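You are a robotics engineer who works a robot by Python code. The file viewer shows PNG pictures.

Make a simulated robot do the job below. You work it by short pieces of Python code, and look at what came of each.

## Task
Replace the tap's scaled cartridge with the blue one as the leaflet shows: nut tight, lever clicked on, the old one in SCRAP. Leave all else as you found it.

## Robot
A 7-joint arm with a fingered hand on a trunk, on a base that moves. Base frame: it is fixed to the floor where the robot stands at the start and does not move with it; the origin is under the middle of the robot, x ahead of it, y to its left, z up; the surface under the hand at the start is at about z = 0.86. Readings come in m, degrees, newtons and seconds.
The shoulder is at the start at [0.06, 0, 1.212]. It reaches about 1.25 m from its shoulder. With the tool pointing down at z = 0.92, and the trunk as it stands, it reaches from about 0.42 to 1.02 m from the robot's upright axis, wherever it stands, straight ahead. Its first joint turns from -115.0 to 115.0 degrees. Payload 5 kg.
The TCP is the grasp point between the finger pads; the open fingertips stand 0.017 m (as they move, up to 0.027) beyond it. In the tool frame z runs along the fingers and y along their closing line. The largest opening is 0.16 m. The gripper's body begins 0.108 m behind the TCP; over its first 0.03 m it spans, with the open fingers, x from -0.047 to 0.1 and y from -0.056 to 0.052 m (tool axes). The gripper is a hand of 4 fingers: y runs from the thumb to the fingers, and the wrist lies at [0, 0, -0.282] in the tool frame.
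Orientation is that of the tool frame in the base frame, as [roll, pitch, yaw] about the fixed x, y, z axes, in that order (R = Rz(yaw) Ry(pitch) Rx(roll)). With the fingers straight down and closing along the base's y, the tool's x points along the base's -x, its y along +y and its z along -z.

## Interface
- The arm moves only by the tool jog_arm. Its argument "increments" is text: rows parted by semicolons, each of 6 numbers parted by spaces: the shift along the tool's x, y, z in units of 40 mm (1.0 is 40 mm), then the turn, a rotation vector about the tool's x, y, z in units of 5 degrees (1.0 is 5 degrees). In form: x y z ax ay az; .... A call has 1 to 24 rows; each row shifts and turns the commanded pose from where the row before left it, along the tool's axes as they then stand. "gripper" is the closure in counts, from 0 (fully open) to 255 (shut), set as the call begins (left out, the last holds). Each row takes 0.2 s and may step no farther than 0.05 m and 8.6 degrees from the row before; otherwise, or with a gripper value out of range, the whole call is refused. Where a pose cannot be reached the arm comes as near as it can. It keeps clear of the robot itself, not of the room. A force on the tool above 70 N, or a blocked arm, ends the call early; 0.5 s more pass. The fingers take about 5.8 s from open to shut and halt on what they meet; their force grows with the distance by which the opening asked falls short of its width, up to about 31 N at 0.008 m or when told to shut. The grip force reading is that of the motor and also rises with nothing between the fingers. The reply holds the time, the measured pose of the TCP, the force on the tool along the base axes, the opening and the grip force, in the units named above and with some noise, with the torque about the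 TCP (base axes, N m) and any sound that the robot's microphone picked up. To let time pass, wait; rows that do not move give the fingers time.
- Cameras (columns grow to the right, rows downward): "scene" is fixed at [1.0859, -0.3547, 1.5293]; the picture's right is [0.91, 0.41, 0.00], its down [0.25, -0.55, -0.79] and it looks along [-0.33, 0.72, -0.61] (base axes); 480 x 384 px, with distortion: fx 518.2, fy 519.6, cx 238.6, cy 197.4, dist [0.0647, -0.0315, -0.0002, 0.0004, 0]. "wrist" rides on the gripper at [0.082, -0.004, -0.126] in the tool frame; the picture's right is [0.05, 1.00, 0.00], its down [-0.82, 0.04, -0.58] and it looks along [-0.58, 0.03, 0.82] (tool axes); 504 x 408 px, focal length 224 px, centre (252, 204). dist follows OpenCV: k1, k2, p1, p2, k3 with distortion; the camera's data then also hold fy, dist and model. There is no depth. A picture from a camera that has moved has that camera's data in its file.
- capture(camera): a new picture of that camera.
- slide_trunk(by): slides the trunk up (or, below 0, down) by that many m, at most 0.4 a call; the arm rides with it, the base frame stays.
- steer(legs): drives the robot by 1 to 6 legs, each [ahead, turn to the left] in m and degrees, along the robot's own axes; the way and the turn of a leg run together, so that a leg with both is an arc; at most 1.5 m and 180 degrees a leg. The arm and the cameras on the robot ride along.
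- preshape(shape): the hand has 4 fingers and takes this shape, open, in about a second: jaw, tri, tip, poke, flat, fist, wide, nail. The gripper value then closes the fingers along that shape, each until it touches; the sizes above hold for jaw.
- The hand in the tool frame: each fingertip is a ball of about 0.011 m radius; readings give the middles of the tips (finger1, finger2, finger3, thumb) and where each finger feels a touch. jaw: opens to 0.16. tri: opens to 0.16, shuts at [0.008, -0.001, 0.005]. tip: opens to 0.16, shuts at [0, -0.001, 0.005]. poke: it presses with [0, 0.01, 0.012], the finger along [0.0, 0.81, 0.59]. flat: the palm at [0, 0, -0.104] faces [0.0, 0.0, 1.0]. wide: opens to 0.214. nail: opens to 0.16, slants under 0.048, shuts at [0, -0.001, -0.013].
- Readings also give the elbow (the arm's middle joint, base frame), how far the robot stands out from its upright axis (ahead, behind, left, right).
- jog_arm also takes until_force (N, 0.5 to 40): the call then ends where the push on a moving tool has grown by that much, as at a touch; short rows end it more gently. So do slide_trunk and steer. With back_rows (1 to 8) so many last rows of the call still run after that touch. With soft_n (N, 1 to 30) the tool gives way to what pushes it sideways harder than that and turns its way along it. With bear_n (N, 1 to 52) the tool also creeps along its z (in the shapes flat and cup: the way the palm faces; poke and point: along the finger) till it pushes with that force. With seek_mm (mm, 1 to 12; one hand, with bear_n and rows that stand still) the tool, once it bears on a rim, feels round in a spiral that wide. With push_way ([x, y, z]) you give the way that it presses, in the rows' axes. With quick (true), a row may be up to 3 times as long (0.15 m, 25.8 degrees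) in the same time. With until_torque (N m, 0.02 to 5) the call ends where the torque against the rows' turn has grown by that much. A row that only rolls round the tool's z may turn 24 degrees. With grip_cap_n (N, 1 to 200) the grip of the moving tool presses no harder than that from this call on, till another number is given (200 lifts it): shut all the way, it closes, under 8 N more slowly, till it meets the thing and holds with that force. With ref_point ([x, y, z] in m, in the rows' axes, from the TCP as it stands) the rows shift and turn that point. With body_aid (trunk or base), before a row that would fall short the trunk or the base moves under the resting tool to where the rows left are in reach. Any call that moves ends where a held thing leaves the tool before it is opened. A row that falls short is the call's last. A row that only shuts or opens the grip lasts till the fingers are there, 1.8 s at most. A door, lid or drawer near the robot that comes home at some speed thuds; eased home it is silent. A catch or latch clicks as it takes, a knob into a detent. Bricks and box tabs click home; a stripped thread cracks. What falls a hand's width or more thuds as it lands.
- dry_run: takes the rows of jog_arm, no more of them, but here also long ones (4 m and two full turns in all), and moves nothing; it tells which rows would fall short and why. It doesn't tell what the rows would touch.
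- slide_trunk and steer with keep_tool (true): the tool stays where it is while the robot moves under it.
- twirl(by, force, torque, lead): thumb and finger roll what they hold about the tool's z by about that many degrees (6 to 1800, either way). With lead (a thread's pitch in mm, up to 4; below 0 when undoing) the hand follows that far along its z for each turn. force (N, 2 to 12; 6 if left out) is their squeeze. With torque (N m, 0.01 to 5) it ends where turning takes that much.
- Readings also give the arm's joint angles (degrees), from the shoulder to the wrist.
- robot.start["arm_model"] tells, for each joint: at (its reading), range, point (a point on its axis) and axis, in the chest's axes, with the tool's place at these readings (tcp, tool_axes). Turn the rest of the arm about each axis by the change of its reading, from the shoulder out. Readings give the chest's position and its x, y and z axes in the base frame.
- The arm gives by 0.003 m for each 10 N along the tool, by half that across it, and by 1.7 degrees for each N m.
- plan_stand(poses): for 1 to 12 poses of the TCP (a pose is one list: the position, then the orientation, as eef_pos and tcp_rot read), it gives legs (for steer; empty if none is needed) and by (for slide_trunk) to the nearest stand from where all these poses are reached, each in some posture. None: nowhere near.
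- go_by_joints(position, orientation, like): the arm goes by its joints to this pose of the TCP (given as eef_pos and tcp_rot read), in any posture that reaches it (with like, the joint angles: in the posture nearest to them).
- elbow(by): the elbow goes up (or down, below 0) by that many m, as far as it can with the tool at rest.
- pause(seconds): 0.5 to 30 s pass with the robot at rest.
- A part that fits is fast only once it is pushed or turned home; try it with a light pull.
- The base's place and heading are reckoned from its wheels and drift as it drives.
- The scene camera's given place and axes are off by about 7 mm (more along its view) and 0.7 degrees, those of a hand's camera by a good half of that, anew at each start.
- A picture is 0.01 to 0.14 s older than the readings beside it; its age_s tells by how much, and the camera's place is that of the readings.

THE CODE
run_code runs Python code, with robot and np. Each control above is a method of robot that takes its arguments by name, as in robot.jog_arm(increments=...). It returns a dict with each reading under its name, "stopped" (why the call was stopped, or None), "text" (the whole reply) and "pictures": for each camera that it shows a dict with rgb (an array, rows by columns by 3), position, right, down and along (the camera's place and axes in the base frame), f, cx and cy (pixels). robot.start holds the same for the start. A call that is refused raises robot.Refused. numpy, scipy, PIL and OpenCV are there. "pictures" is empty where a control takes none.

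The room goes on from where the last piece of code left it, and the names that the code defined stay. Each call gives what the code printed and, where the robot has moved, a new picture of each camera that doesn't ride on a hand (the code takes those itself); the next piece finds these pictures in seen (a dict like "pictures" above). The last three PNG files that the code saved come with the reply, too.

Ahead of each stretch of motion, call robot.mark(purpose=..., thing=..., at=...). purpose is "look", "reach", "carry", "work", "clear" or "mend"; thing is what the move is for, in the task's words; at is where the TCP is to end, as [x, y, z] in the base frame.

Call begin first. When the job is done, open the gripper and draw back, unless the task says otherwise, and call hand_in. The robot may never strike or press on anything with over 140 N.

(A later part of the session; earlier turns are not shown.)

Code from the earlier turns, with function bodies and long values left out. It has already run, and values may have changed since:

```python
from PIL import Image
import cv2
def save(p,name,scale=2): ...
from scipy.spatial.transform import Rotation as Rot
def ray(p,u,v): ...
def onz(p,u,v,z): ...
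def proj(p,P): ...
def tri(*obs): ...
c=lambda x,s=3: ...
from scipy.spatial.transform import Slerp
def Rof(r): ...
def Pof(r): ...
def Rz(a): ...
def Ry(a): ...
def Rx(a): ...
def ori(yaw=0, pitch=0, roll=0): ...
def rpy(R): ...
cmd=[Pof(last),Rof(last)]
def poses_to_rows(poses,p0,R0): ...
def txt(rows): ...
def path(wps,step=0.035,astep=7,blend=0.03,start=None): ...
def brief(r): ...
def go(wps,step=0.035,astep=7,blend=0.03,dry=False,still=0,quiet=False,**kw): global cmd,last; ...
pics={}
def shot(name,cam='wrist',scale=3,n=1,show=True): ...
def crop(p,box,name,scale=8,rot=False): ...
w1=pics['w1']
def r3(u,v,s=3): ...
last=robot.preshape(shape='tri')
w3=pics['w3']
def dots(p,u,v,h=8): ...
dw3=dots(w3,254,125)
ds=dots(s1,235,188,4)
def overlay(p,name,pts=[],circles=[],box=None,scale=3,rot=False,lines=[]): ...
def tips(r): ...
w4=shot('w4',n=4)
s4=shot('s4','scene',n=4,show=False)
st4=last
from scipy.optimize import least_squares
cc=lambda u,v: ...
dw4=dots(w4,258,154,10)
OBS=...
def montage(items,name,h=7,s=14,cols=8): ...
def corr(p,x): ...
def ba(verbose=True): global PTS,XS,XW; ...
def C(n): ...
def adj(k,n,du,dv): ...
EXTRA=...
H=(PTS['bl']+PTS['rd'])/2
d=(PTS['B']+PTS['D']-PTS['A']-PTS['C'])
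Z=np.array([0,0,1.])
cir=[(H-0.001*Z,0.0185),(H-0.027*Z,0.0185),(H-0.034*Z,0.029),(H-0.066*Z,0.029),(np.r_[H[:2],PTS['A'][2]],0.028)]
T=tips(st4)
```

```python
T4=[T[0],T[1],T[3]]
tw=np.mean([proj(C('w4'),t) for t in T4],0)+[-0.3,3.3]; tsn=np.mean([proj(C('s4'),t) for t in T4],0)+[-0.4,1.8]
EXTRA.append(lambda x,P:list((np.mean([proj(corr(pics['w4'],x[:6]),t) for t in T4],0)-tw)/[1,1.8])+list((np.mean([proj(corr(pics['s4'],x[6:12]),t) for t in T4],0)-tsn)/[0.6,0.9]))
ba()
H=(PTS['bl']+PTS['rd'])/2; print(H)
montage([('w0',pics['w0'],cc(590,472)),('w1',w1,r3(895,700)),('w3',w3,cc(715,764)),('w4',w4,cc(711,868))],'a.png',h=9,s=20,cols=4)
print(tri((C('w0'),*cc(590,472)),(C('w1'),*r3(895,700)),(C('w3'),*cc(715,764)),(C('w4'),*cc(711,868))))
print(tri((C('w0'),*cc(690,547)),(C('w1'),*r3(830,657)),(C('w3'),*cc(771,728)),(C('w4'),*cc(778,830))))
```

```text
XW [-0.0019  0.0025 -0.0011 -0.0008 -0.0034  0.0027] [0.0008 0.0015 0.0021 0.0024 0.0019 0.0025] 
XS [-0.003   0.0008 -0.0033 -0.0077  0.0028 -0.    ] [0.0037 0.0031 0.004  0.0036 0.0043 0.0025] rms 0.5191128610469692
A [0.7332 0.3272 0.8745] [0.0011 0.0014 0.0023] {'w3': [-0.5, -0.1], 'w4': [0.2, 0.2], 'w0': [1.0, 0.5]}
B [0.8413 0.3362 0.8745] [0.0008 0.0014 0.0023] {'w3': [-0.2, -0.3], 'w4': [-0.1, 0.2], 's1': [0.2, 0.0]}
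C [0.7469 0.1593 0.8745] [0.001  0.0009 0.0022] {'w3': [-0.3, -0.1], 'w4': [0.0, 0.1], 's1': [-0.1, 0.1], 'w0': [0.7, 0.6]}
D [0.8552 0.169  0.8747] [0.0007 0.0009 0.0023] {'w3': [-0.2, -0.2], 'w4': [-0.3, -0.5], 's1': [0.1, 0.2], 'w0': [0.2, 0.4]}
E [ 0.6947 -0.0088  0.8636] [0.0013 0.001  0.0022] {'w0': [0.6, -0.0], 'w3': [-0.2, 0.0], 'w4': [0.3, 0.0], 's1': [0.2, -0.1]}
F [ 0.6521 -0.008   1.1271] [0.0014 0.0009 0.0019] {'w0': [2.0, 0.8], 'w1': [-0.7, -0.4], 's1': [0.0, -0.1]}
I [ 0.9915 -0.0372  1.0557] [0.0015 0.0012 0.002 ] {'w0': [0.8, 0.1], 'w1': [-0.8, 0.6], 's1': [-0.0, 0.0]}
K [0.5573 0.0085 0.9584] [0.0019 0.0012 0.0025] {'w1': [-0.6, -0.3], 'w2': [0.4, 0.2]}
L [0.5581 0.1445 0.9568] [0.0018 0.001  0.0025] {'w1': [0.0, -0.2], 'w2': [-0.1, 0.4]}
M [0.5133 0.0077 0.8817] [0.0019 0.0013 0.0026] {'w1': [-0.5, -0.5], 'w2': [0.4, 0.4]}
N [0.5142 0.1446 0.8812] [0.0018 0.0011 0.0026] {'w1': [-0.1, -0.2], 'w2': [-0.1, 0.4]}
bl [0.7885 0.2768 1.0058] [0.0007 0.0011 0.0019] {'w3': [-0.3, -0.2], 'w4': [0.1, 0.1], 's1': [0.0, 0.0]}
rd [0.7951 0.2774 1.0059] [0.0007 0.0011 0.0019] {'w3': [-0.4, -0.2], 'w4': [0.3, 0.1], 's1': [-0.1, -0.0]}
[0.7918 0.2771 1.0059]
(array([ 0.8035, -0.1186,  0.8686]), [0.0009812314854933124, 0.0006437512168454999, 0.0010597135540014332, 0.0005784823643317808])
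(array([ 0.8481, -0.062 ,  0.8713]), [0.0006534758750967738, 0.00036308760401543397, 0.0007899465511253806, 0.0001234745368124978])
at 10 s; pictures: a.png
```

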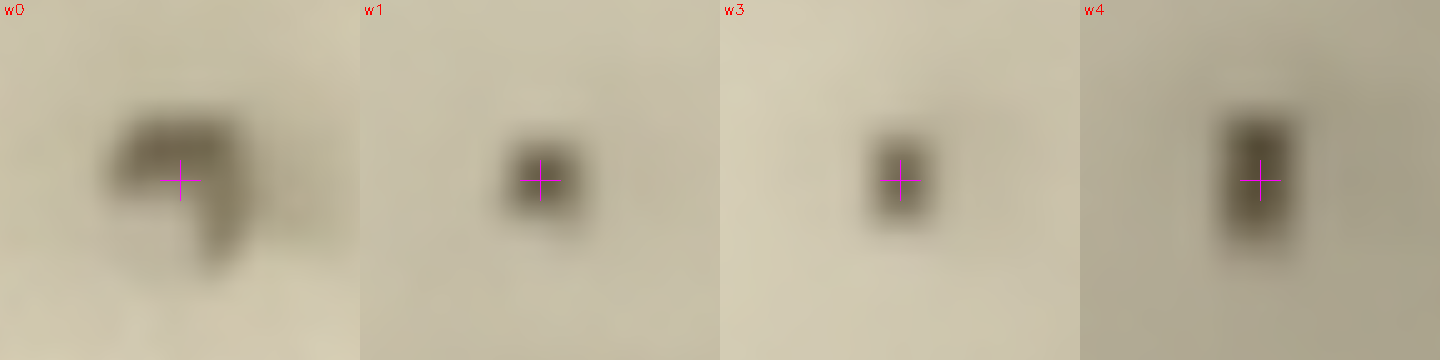

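```python
def path(wps,step=0.035,astep=7,blend=0.03,start=None,ease=True):
    p0,R0=start or cmd
    pts=[(np.array(p0,float),R0)]+[(np.array(p,float),R) for p,R in wps]
    L=[max(np.linalg.norm(b[0]-a[0])/step,np.degrees(Rot.from_matrix(a[1].T@b[1]).magnitude())/astep,1e-6) for a,b in zip(pts[:-1],pts[1:])]
    T=np.r_[0,np.cumsum(L)]; n=max(1,int(np.ceil(T[-1]-1e-6)))
    while True:
        w=np.array([min(1,(i+1)/2.5,(n-i-0.4)/3) for i in range(n)]) if ease else np.ones(n)
        if w.sum()>=T[-1]-1e-6: break
        n+=1
    ts=np.cumsum(w)/w.sum()*T[-1]
    sl=Slerp(T,Rot.from_matrix([q[1] for q in pts])); PP=np.array([q[0] for q in pts])
    f=lambda t:np.array([np.interp(t,T,PP[:,k]) for k in range(3)])
    out=[]
    for t in ts:
        t=min(t,T[-1]); h=min(blend/step,t,T[-1]-t)
        out.append((np.mean([f(t+s) for s in np.linspace(-h,h,9)],0),sl(t).as_matrix()))
    return out
def hold(n=1,quiet=False,**kw):
    global last,cmd
    last=robot.jog_arm(increments=txt([np.zeros(6)]*n),**kw)
    if last['stopped'] or 'bear_n' in kw or 'soft_n' in kw: cmd=[Pof(last),Rof(last)]
    if not quiet: brief(last)
    return last
def tcp_for(cen,z,yaw,off=(0.009,-0.0015)):
    R=ori(yaw); p=np.r_[cen[0],cen[1],z]-R@np.r_[off,0]; return p,R
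AX=H[:2].copy()
g=tcp_for(AX,1.000,-85.1); print(g[0])
robot.mark(purpose='reach',thing='lever',at=list(g[0]))
go([g],step=0.015,gripper=165,still=2)
w5=shot('w5',n=3,show=False); crop(w5,(150,80,380,290),'a.png',5)
dw5=dots(w5,*proj(C('w5'),H),14); print(dw5,proj(C('w5'),PTS['bl']),proj(C('w5'),PTS['rd']))
crop(shot('s5','scene',n=3,show=False),(175,140,320,280),'b.png',8)
```

```text
[0.794  0.2683 1.    ]
time_s: 11.6
eef_pos: [0.7933, 0.2685, 1.0]
tcp_rot: [-180.0, -0.1, 95.2]
force: [-0.3, 0.0, 0.8]
mean force: [-0.03, -0.11, -0.23]
ft_torque: [-0.01, 0.0, 0.05]
width: 0.0563
gripper_force: 0.1
shape: tri
fingertips: [[0.03, 0.0372, 0.0056], [-0.0004, 0.038, 0.0053], [-0.0293, 0.1244, -0.0142], [0.0006, -0.04, 0.0044]]
joint angles: [-10.9, 46.8, 14.6, 81.6, -13.1, 53.3, 23.9]
joints allow a turn about the tool's z of: [190.0, -220.0]
cmd-meas [ 0.0007 -0.0002  0.    ] [-0.0996 -0.0088 -0.3   ]
[array([251.4794, 184.2609]), array([261.5757, 184.6599])] [250.0409 186.4334] [260.6065 187.0145]
at 12 s; pictures: scene, a.png, b.png
```

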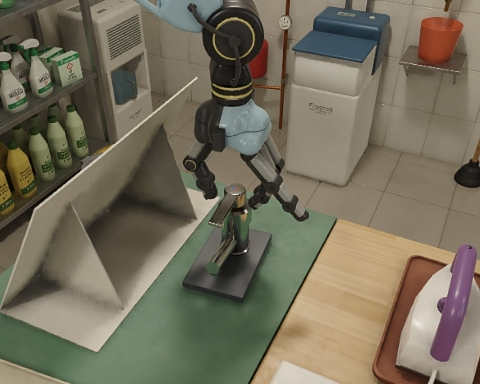

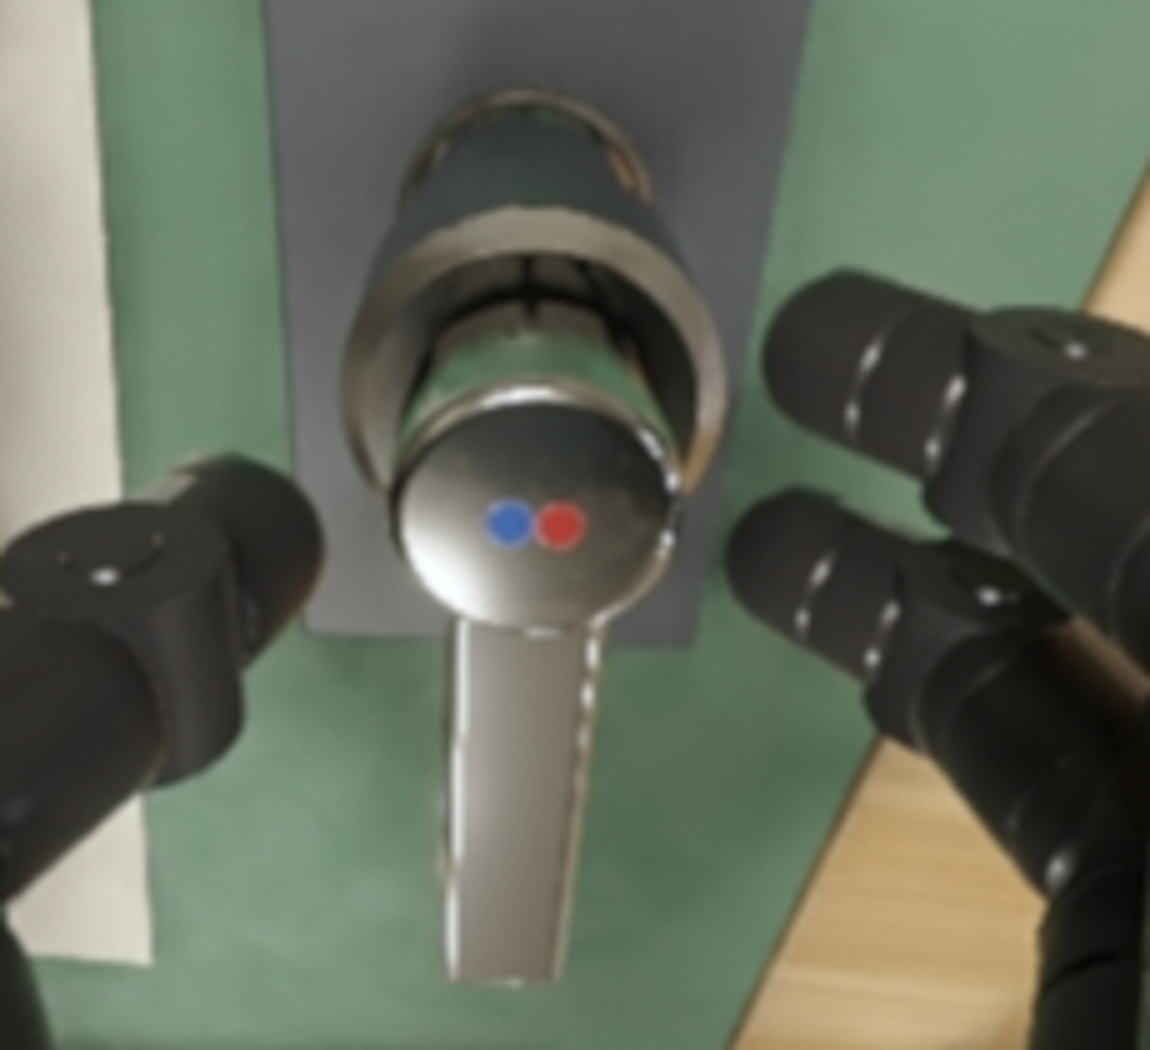

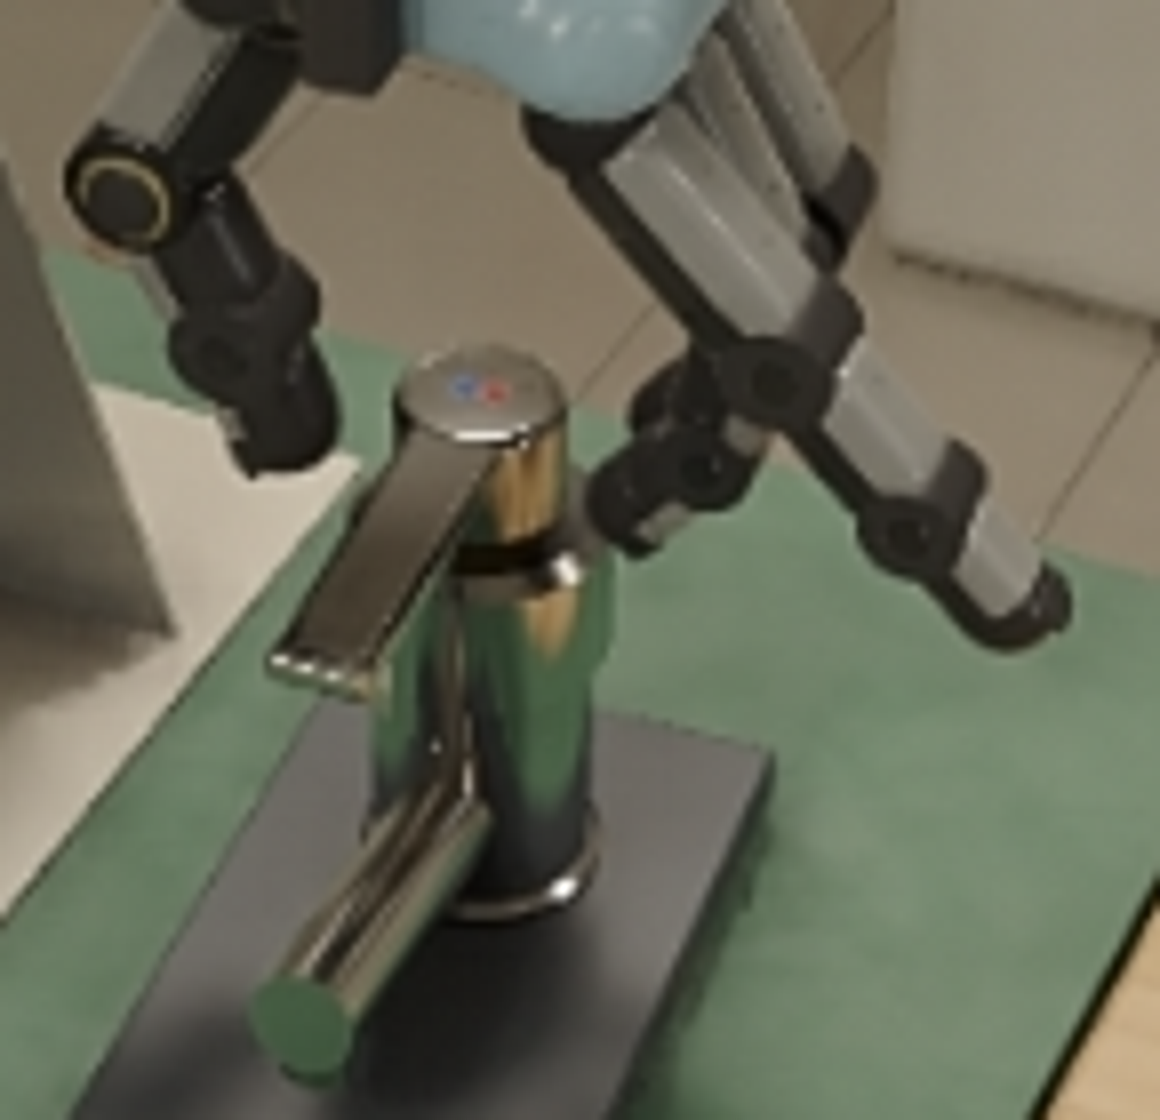

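```python
OBS['bl']['w5']=dw5[0];OBS['rd']['w5']=dw5[1]
OBS['C']['w5']=(150+c(305,5),80+c(632,5));OBS['D']['w5']=(150+c(694,5),80+c(648,5));OBS['E']['w5']=(150+c(155,5),80+c(967,5))
ba(False); H=(PTS['bl']+PTS['rd'])/2; print(H)
hold(1,gripper=255,quiet=True); hold(3)
w6=shot('w6',n=3,show=False); crop(w6,(150,80,380,290),'a.png',5); st6=last
dw6=dots(w6,*proj(C('w6'),H),14); print(dw6,proj(C('w6'),PTS['bl']),proj(C('w6'),PTS['rd']))
crop(shot('s6','scene',n=3,show=False),(175,140,320,280),'b.png',8)
print(tips(last))
```

```text
XW [-0.0023  0.003  -0.0019  0.0011 -0.0031  0.0035] [0.0008 0.0016 0.0023 0.0024 0.0018 0.0024] 
XS [-0.0033  0.0013 -0.0042 -0.0073  0.0033  0.0003] [0.0038 0.0031 0.0041 0.0036 0.0044 0.0025] rms 0.5527287350120413
[0.7917 0.2775 1.0055]
time_s: 15.6
eef_pos: [0.7933, 0.2683, 0.9996]
tcp_rot: [179.9, 0.0, 95.0]
force: [-1.9, -0.9, -3.1]
mean force: [-1.06, -0.78, -2.68]
ft_torque: [-0.05, -0.08, -0.08]
width: 0.0285
gripper_force: 30.8
shape: tri
fingertips: [[0.0301, 0.019, 0.0052], [0.0005, 0.0244, 0.0045], [-0.0296, 0.0942, 0.0048], [-0.0002, -0.0262, 0.0026]]
touch: [[0.0252, 0.0148, 0.0053], [0.0042, 0.0176, 0.0049], -, [0.0044, -0.018, 0.0032]]
joint angles: [-11.0, 46.7, 14.5, 81.7, -13.2, 53.1, 24.1]
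joints allow a turn about the tool's z of: [190.0, -220.0]
[array([251.2276, 184.0551]), array([261.4272, 184.4752])] [250.621  185.3722] [260.9633 185.805 ]
[array([0.8096, 0.2999, 0.9944]), array([0.8176, 0.2709, 0.9951]), array([0.8897, 0.247 , 0.995 ]), array([0.7672, 0.2658, 0.997 ])]
at 16 s; pictures: scene, a.png, b.png
```

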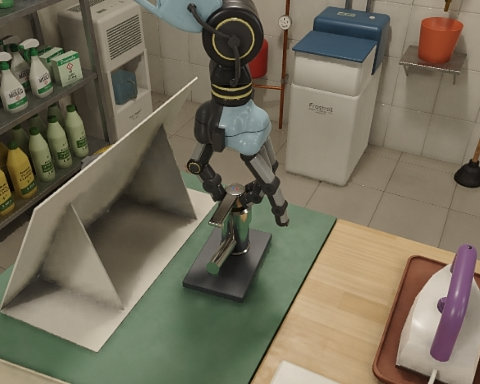

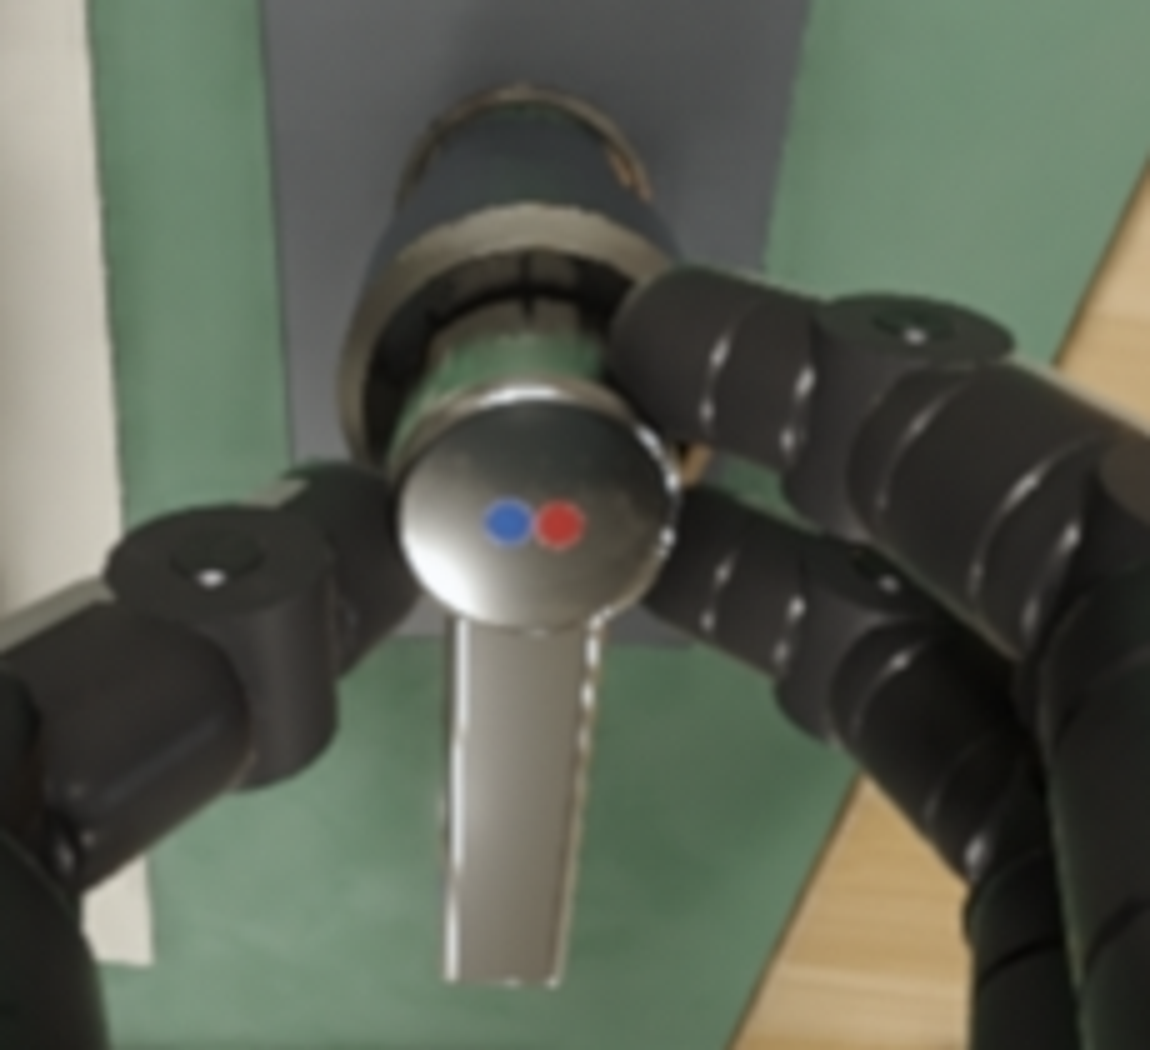

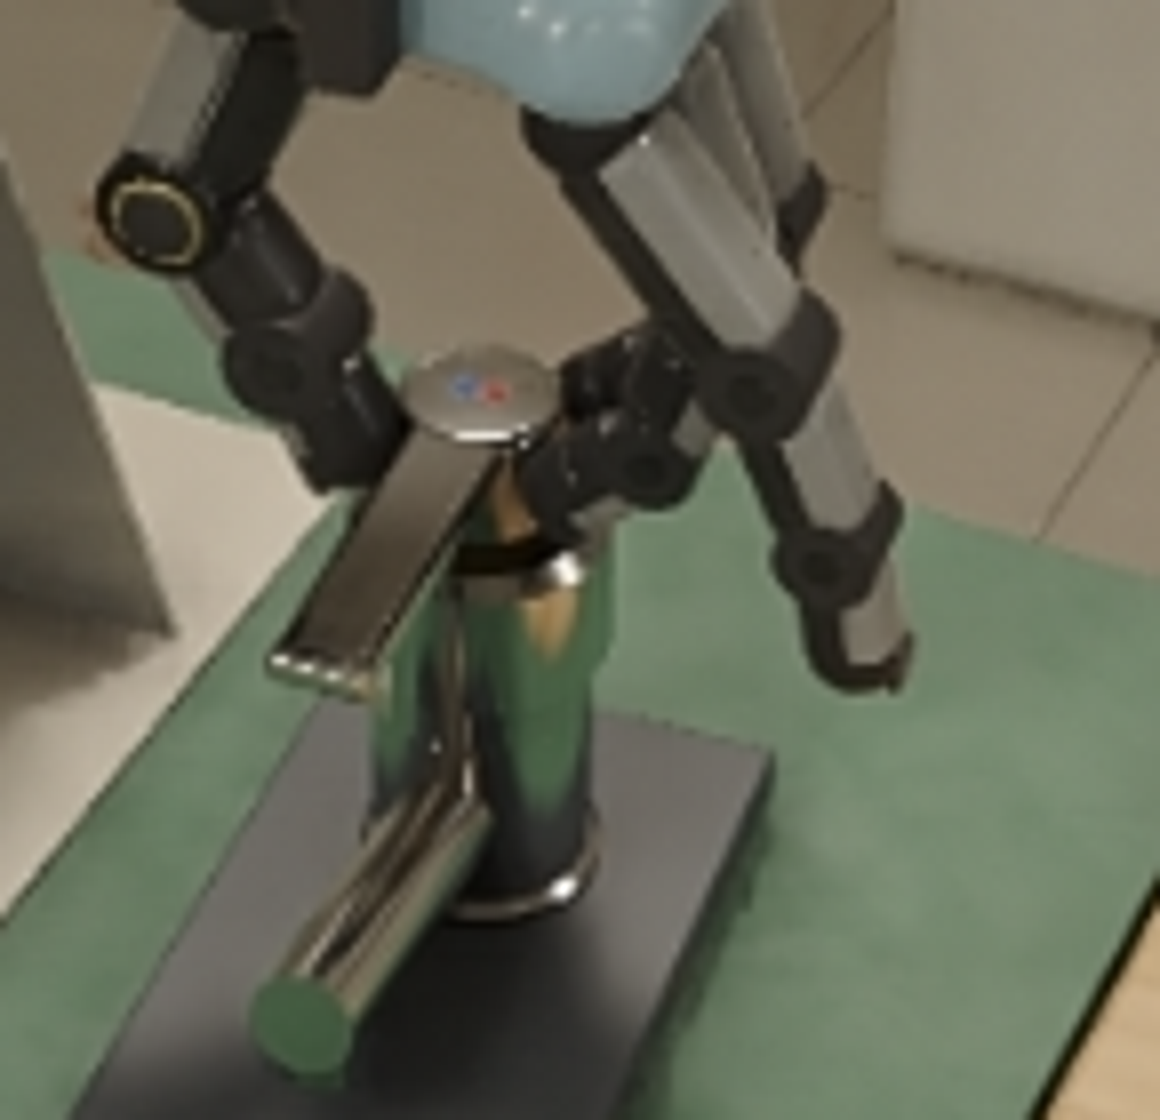

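```python
G_lever=[cmd[0].copy(),cmd[1].copy()]
robot.mark(purpose='work',thing='lever',at=list(cmd[0]+0.04*Z))
go([(cmd[0]+0.012*Z,cmd[1])],step=0.003)
w7=shot('w7',n=2,show=False); crop(w7,(150,80,380,290),'a.png',4)
print(dots(w7,256,184,14))
crop(shot('s7','scene',n=3,show=False),(175,140,320,310),'b.png',6)
```

```text
time_s: 17.4
eef_pos: [0.794, 0.2692, 1.0134]
tcp_rot: [-180.0, -0.1, 95.2]
force: [-1.6, 0.1, -1.4]
ft_torque: [0.01, 0.0, 0.0]
width: 0.0283
gripper_force: 21.9
shape: tri
fingertips: [[0.0305, 0.0187, 0.0059], [0.0005, 0.0244, 0.0045], [-0.0306, 0.0931, 0.0047], [-0.0002, -0.0262, 0.0026]]
touch: [[0.0246, 0.0129, 0.0044], [0.0037, 0.0177, 0.0046], -, [0.0043, -0.0168, 0.0025]]
joint angles: [-10.8, 46.1, 14.8, 81.0, -12.9, 54.5, 23.6]
joints allow a turn about the tool's z of: [190.0, -220.0]
heard: pop
cmd-meas [ 0.     -0.0009 -0.0014] [-0.0996 -0.0088 -0.3   ]
[array([251.5718, 184.1933]), array([261.6938, 184.3206])]
at 17 s; pictures: scene, a.png, b.png
```

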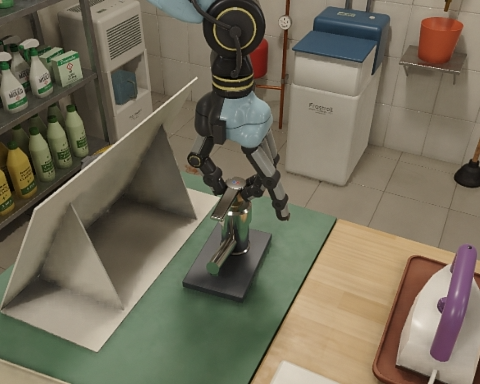

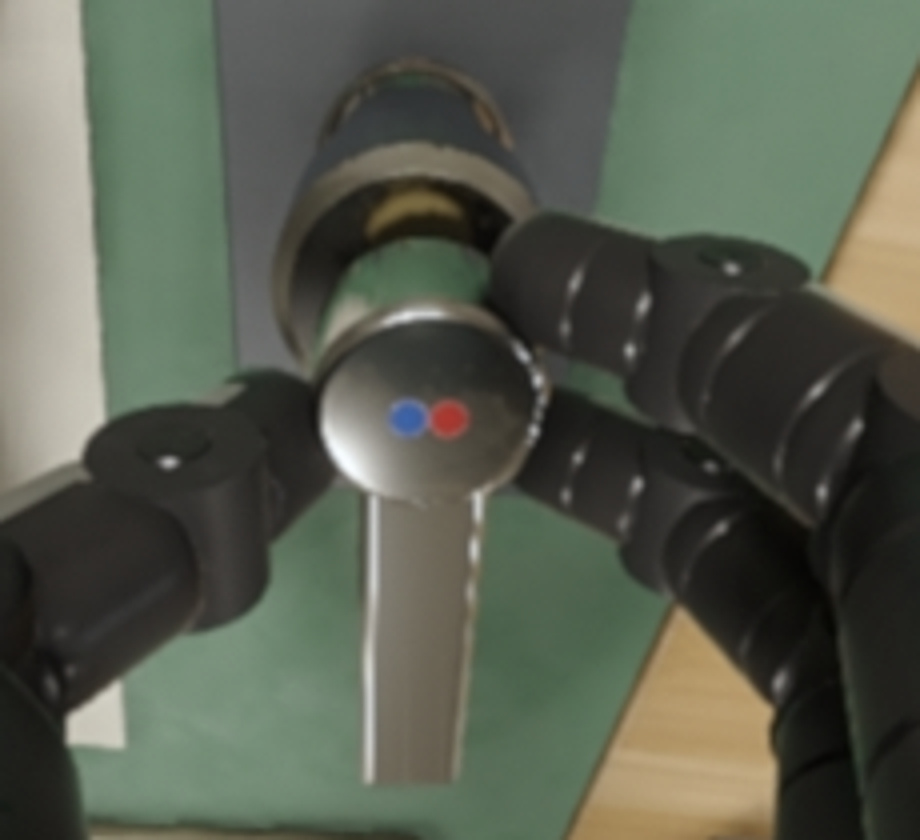

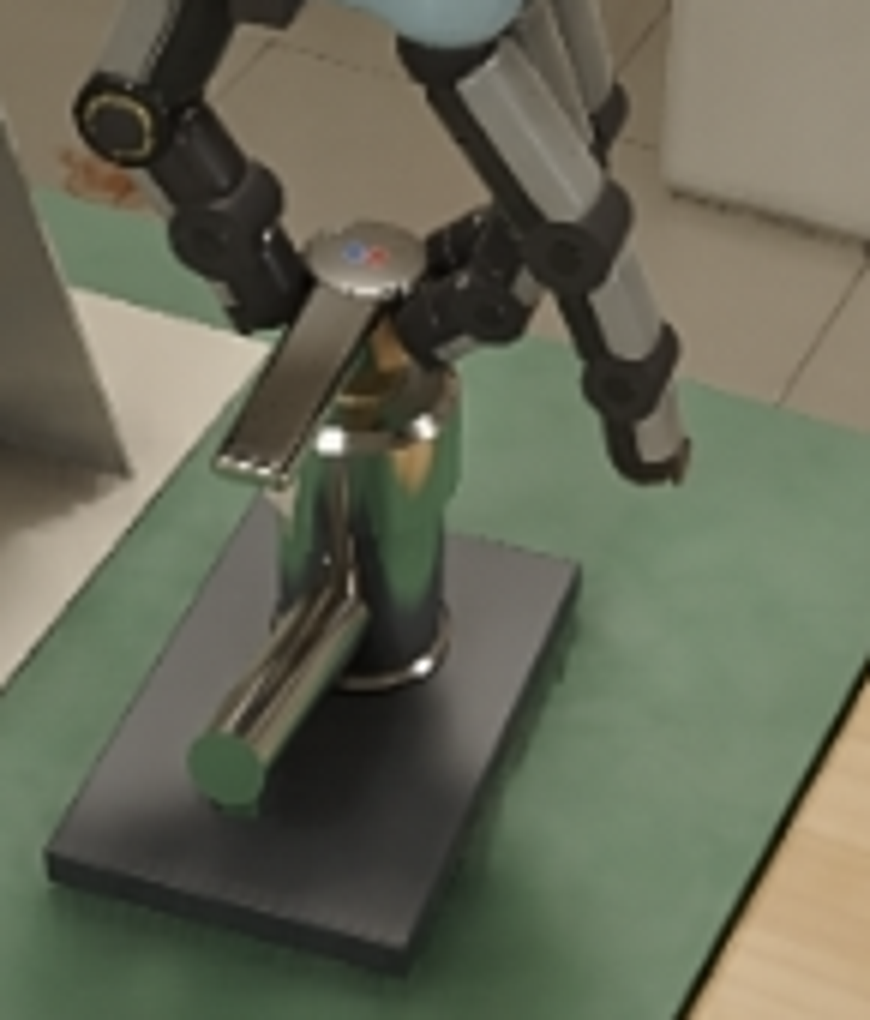

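```python
OFFL=(0.011,-0.0007)
POST=np.array([0.805,-0.120]); yl=0
LV=POST-0.06*np.array([np.cos(np.radians(yl)),np.sin(np.radians(yl))])
robot.mark(purpose='carry',thing='lever',at=list(tcp_for(LV,0.886,yl,OFFL)[0]))
W=[(cmd[0]+0.055*Z,cmd[1]),([0.80,0.1,1.05],ori(-55)),([0.78,-0.09,0.99],ori(-8)),tcp_for(LV,0.93,yl,OFFL)]
go(W,dry=True)
go(W,blend=0.02)
w8=shot('w8',n=3)
print(dots(w8,256,184,14))
```

```text
18 every row is in reach
fingertips at the last pose, as now bent (base frame): [[0.727, -0.1, 0.924], [0.757, -0.095, 0.925], [0.787, -0.026, 0.925], [0.757, -0.145, 0.927]]
time_s: 21.3
eef_pos: [0.7569, -0.1199, 0.9293]
tcp_rot: [180.0, -0.2, 179.8]
force: [1.0, 0.2, -2.0]
ft_torque: [0.02, 0.03, 0.05]
width: 0.0274
gripper_force: 31.1
shape: tri
fingertips: [[0.0305, 0.0187, 0.0059], [0.0004, 0.0241, 0.0063], [-0.0294, 0.0938, 0.0044], [-0.0002, -0.0257, 0.003]]
touch: [[0.0249, 0.014, 0.0063], [0.0045, 0.0182, 0.0045], -, [0.0037, -0.0169, 0.0031]]
joint angles: [31.0, 48.7, 30.6, 95.9, -32.9, 44.9, -74.9]
joints allow a turn about the tool's z of: [320.0, -120.0]
cmd-meas [-0.0009  0.0006  0.0007] [-0.0003 -0.2     0.2   ]
[array([251.9932, 183.9569]), array([262.227 , 184.1584])]
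at 21 s; pictures: scene, w8.png
```

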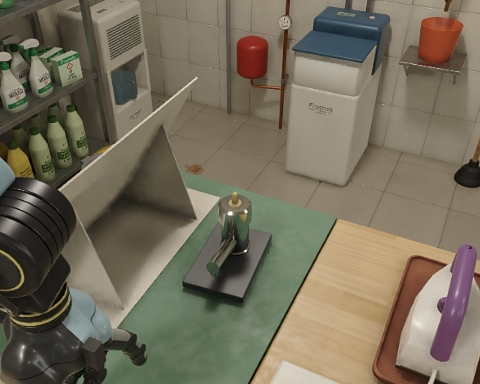

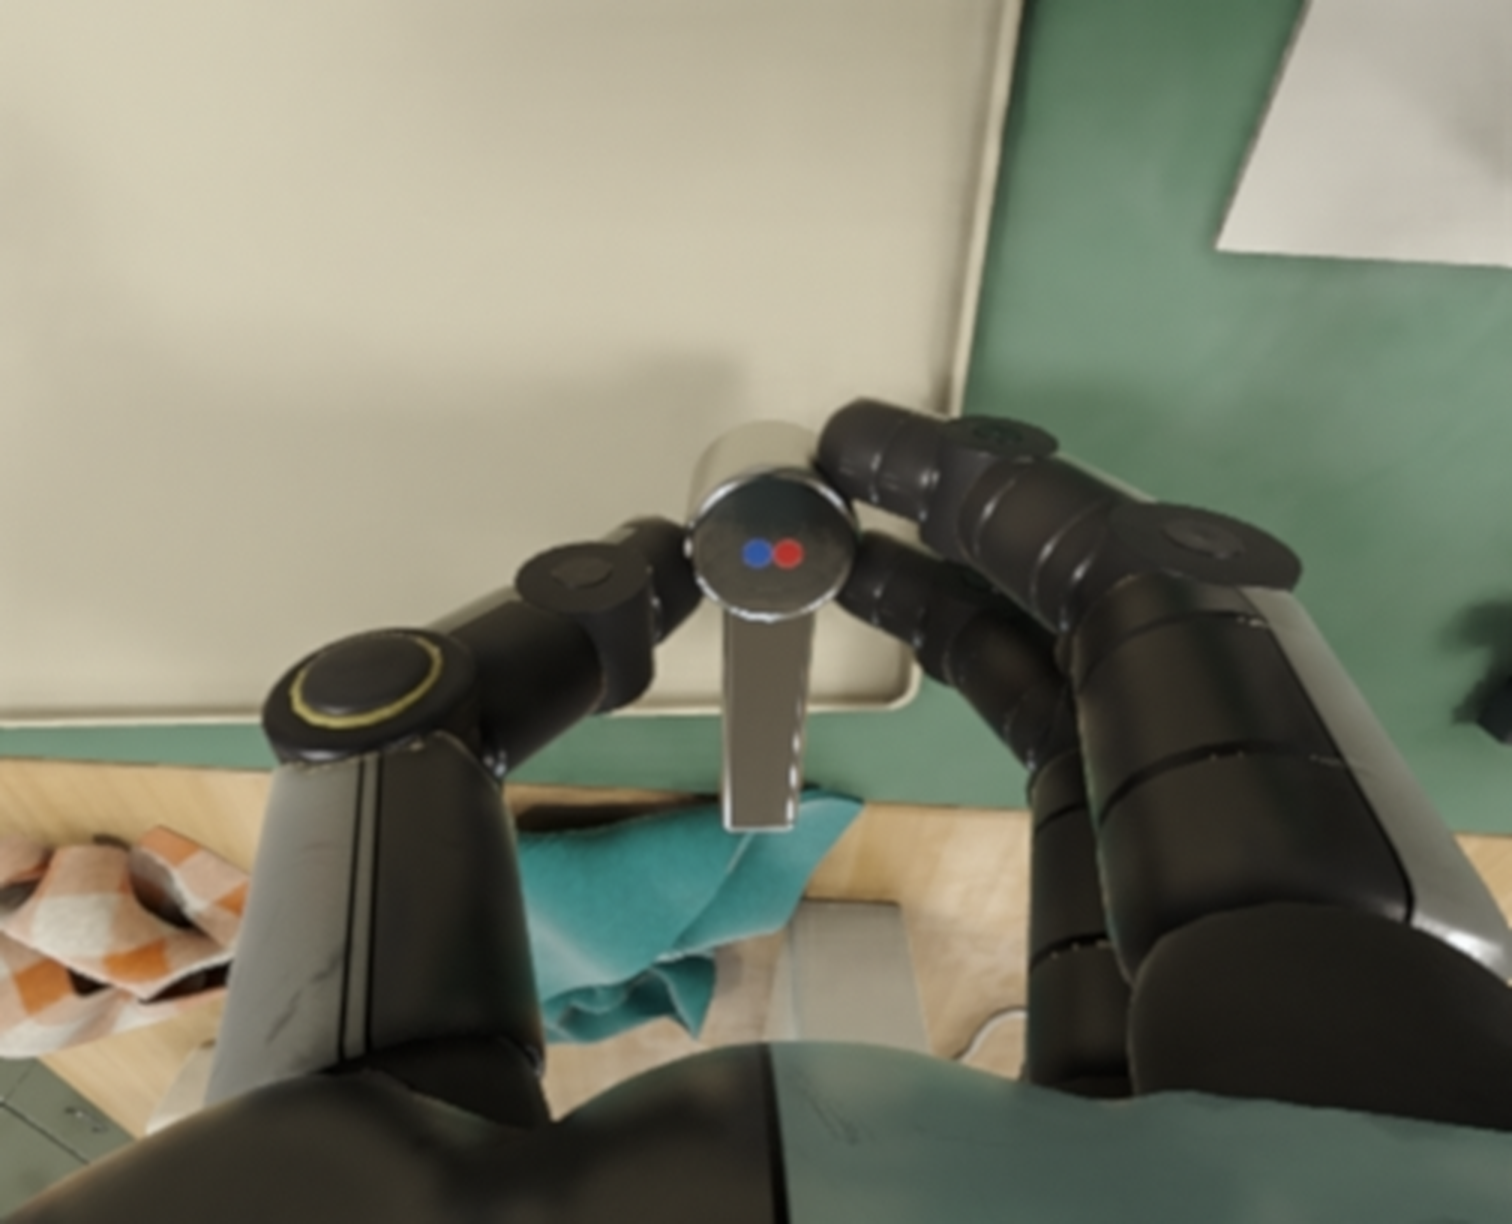

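```python
s8=shot('s8','scene',n=4,show=False)
OBS['E']['w8']=cc(1214,250); print(proj(C('w8'),PTS['E']),OBS['E']['w8'])
go([tcp_for(LV,0.878,yl,OFFL)],step=0.004,until_force=3)
w9=shot('w9',n=2)
print(dots(w9,256,184,14))
```

```text
[404.7122  81.2514] (404.3333333333333, 83.0)
time_s: 24.8
eef_pos: [0.7571, -0.1188, 0.885]
tcp_rot: [-179.9, -0.2, 179.7]
force: [-0.4, 0.4, -0.7]
ft_torque: [0.02, 0.04, 0.03]
width: 0.0275
gripper_force: 31.0
shape: tri
fingertips: [[0.0308, 0.0193, 0.0052], [0.0004, 0.0241, 0.0063], [-0.0294, 0.0938, 0.0044], [-0.0002, -0.0257, 0.003]]
touch: [[0.0247, 0.0136, 0.0049], [0.0045, 0.0174, 0.0059], -, [0.0042, -0.0169, 0.0027]]
joint angles: [29.5, 52.0, 28.3, 95.7, -34.5, 41.5, -73.6]
elbow: [0.4301, -0.1862, 1.4887]
joints allow a turn about the tool's z of: [320.0, -120.0]
trunk travel left (down, up): [-0.567, 0.423]
robot x, y, heading: [0.0021, 0.0016, 0.0]
stands out: [0.822, 0.31, 0.35, 0.35]
chest position: [-0.0005, 0.0006, 1.211]
chest axes: [[1.0, 0.0, -0.0001], [0.0, 1.0, 0.0], [0.0001, 0.0, 1.0]]
stopped in row 15: the force on the tool changed by as much as was asked; the commanded pose now lies on the row's line, as far along as the tool got
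cmd-meas [0. 0. 0.] [0. 0. 0.]
[array([251.8407, 184.0546]), array([261.9582, 184.3053])]
at 25 s; pictures: scene, w9.png
```

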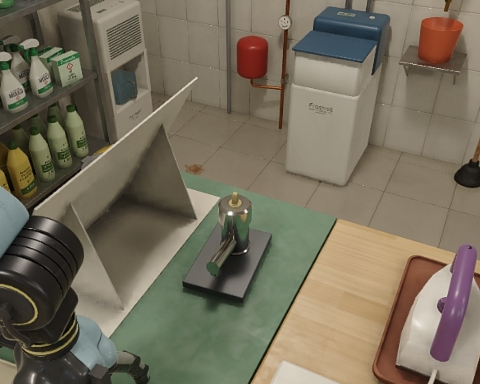

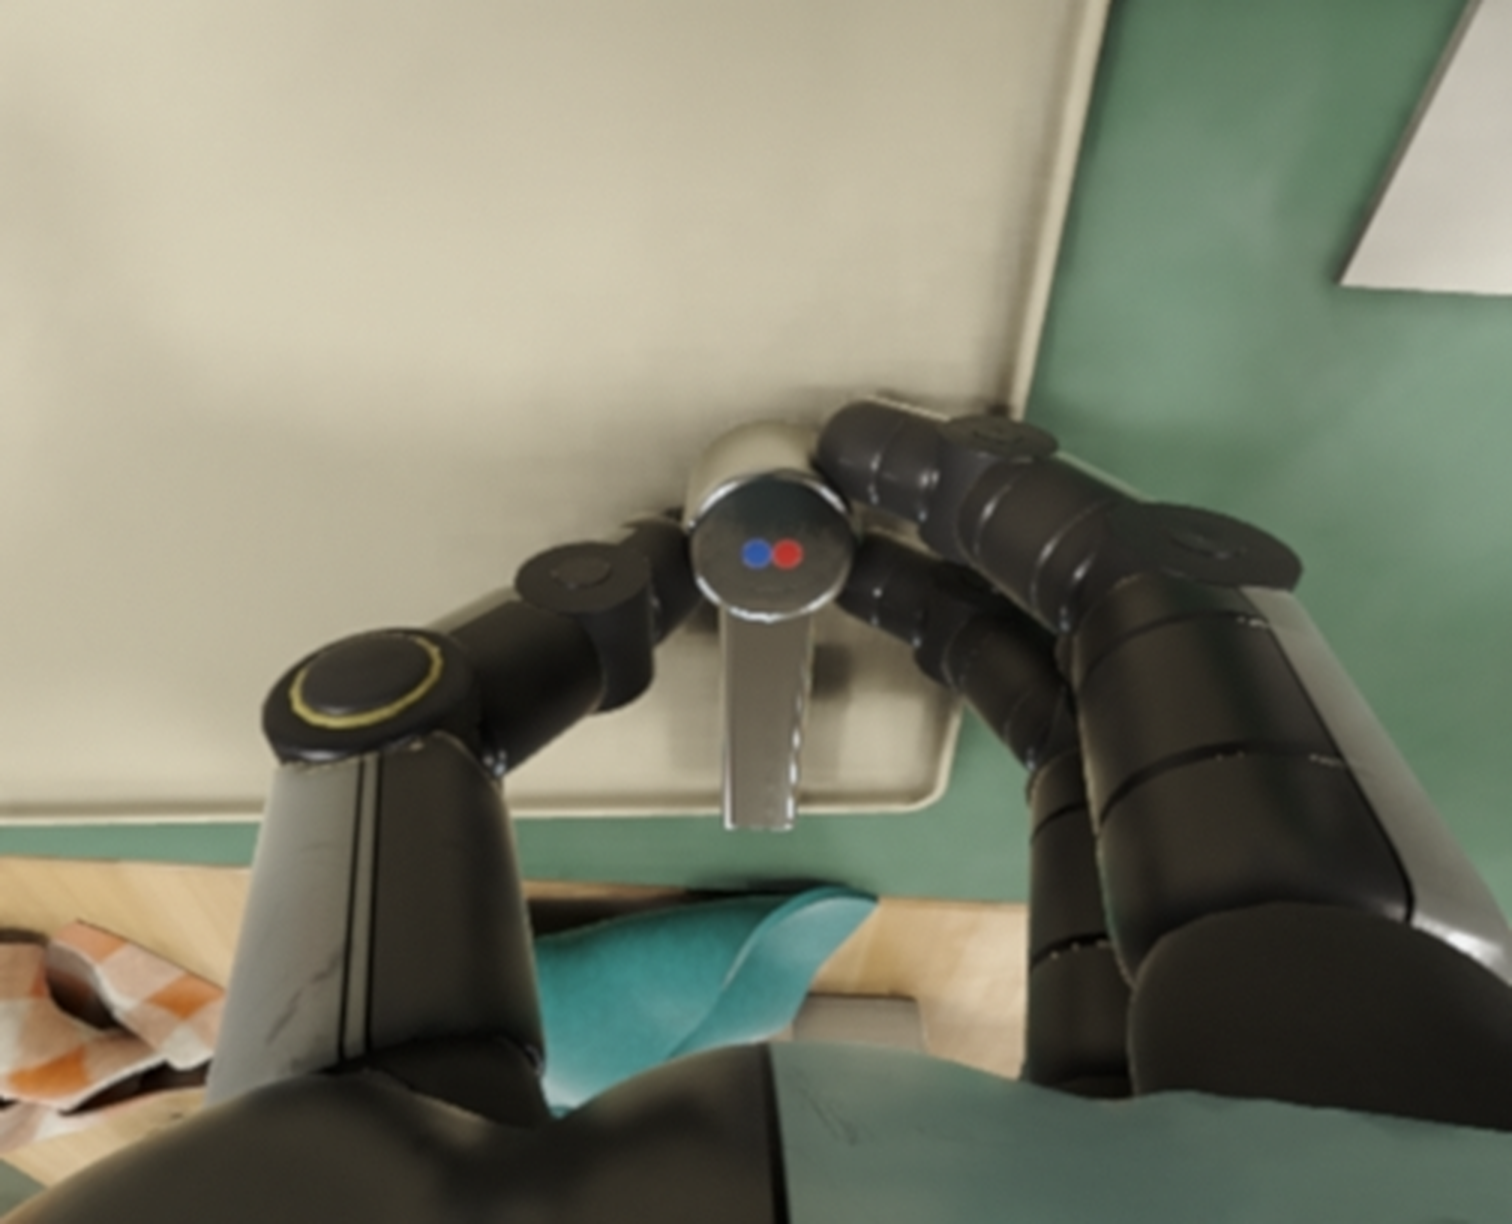

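```python
cmd=list(tcp_for(LV,0.885,yl,OFFL)); P_lever=[cmd[0].copy(),cmd[1].copy()]; st9=last
def brief(r):
    print('\n'.join(l for l in r['text'].split('\n') if not l.startswith(('chest','stands','robot x','trunk','elbow','shape'))))
def go(wps,step=0.035,astep=7,blend=0.03,dry=False,still=0,quiet=False,ease=True,poses=None,**kw):
    global last,cmd
    ps_=poses or path(wps,step,astep,blend,ease=ease); ps_=ps_+[ps_[-1]]*still
    rows=poses_to_rows(ps_,*cmd)
    if dry:
        k=int(np.ceil(len(ps_)/24)); sub=ps_[::-1][::k][::-1]
        print(len(rows),robot.dry_run(increments=txt(poses_to_rows(sub,*cmd)))['text']); return
    for i in range(0,len(rows),24):
        last=robot.jog_arm(increments=txt(rows[i:i+24]),**kw)
        if last['stopped']:
            seq=[tuple(cmd)]+ps_[i:i+24]; best=None
            for a,b in zip(seq[:-1],seq[1:]):
                rv=Rot.from_matrix(a[1].T@b[1]).as_rotvec()
                for t in np.linspace(0,1,101):
                    p=a[0]+(b[0]-a[0])*t; R=a[1]@Rot.from_rotvec(rv*t).as_matrix()
                    e=np.sum((p-Pof(last))**2)+(0.1*Rot.from_matrix(R.T@Rof(last)).magnitude())**2
                    if best is None or e<best[0]: best=(e,p,R)
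            cmd=[best[1],best[2]]; break
        cmd=list(ps_[min(i+24,len(rows))-1])
    if not quiet: brief(last)
    print('cmd-meas',cmd[0]-Pof(last),Rot.from_matrix(cmd[1]@Rof(last).T).as_rotvec(degrees=True))
    return last
robot.mark(purpose='clear',thing='lever',at=list(cmd[0]+0.05*Z))
hold(1,gripper=172)
w10=shot('w10',n=2,scale=2); print(dots(w10,256,184,14))
AX=np.array([0.7918,0.2785])
cir=[(np.r_[AX,z],r) for z,r in [(0.977,0.024),(0.972,0.029),(0.94,0.029)]]
overlay(C('s8'),'b.png',[],cir,box=(200,180,275,265),scale=12)
crop(s8,(200,180,275,265),'c.png',12)
```

```text
time_s: 27.3
eef_pos: [0.7557, -0.1193, 0.8835]
tcp_rot: [-179.9, -0.1, 179.7]
force: [0.1, 0.4, -0.2]
mean force: [-0.05, 0.11, 0.08]
ft_torque: [-0.03, 0.05, 0.03]
width: 0.054
gripper_force: 0.0
fingertips: [[0.0293, 0.0358, 0.0056], [0.0007, 0.0371, 0.0057], [-0.0294, 0.1234, -0.0148], [0.0005, -0.0392, 0.0036]]
joint angles: [29.4, 52.0, 28.2, 95.8, -34.6, 41.3, -73.5]
joints allow a turn about the tool's z of: [320.0, -120.0]
[array([250.6512, 187.5311]), array([260.855 , 187.9903])]
at 27 s; pictures: scene, w10.png, b.png, c.png
```

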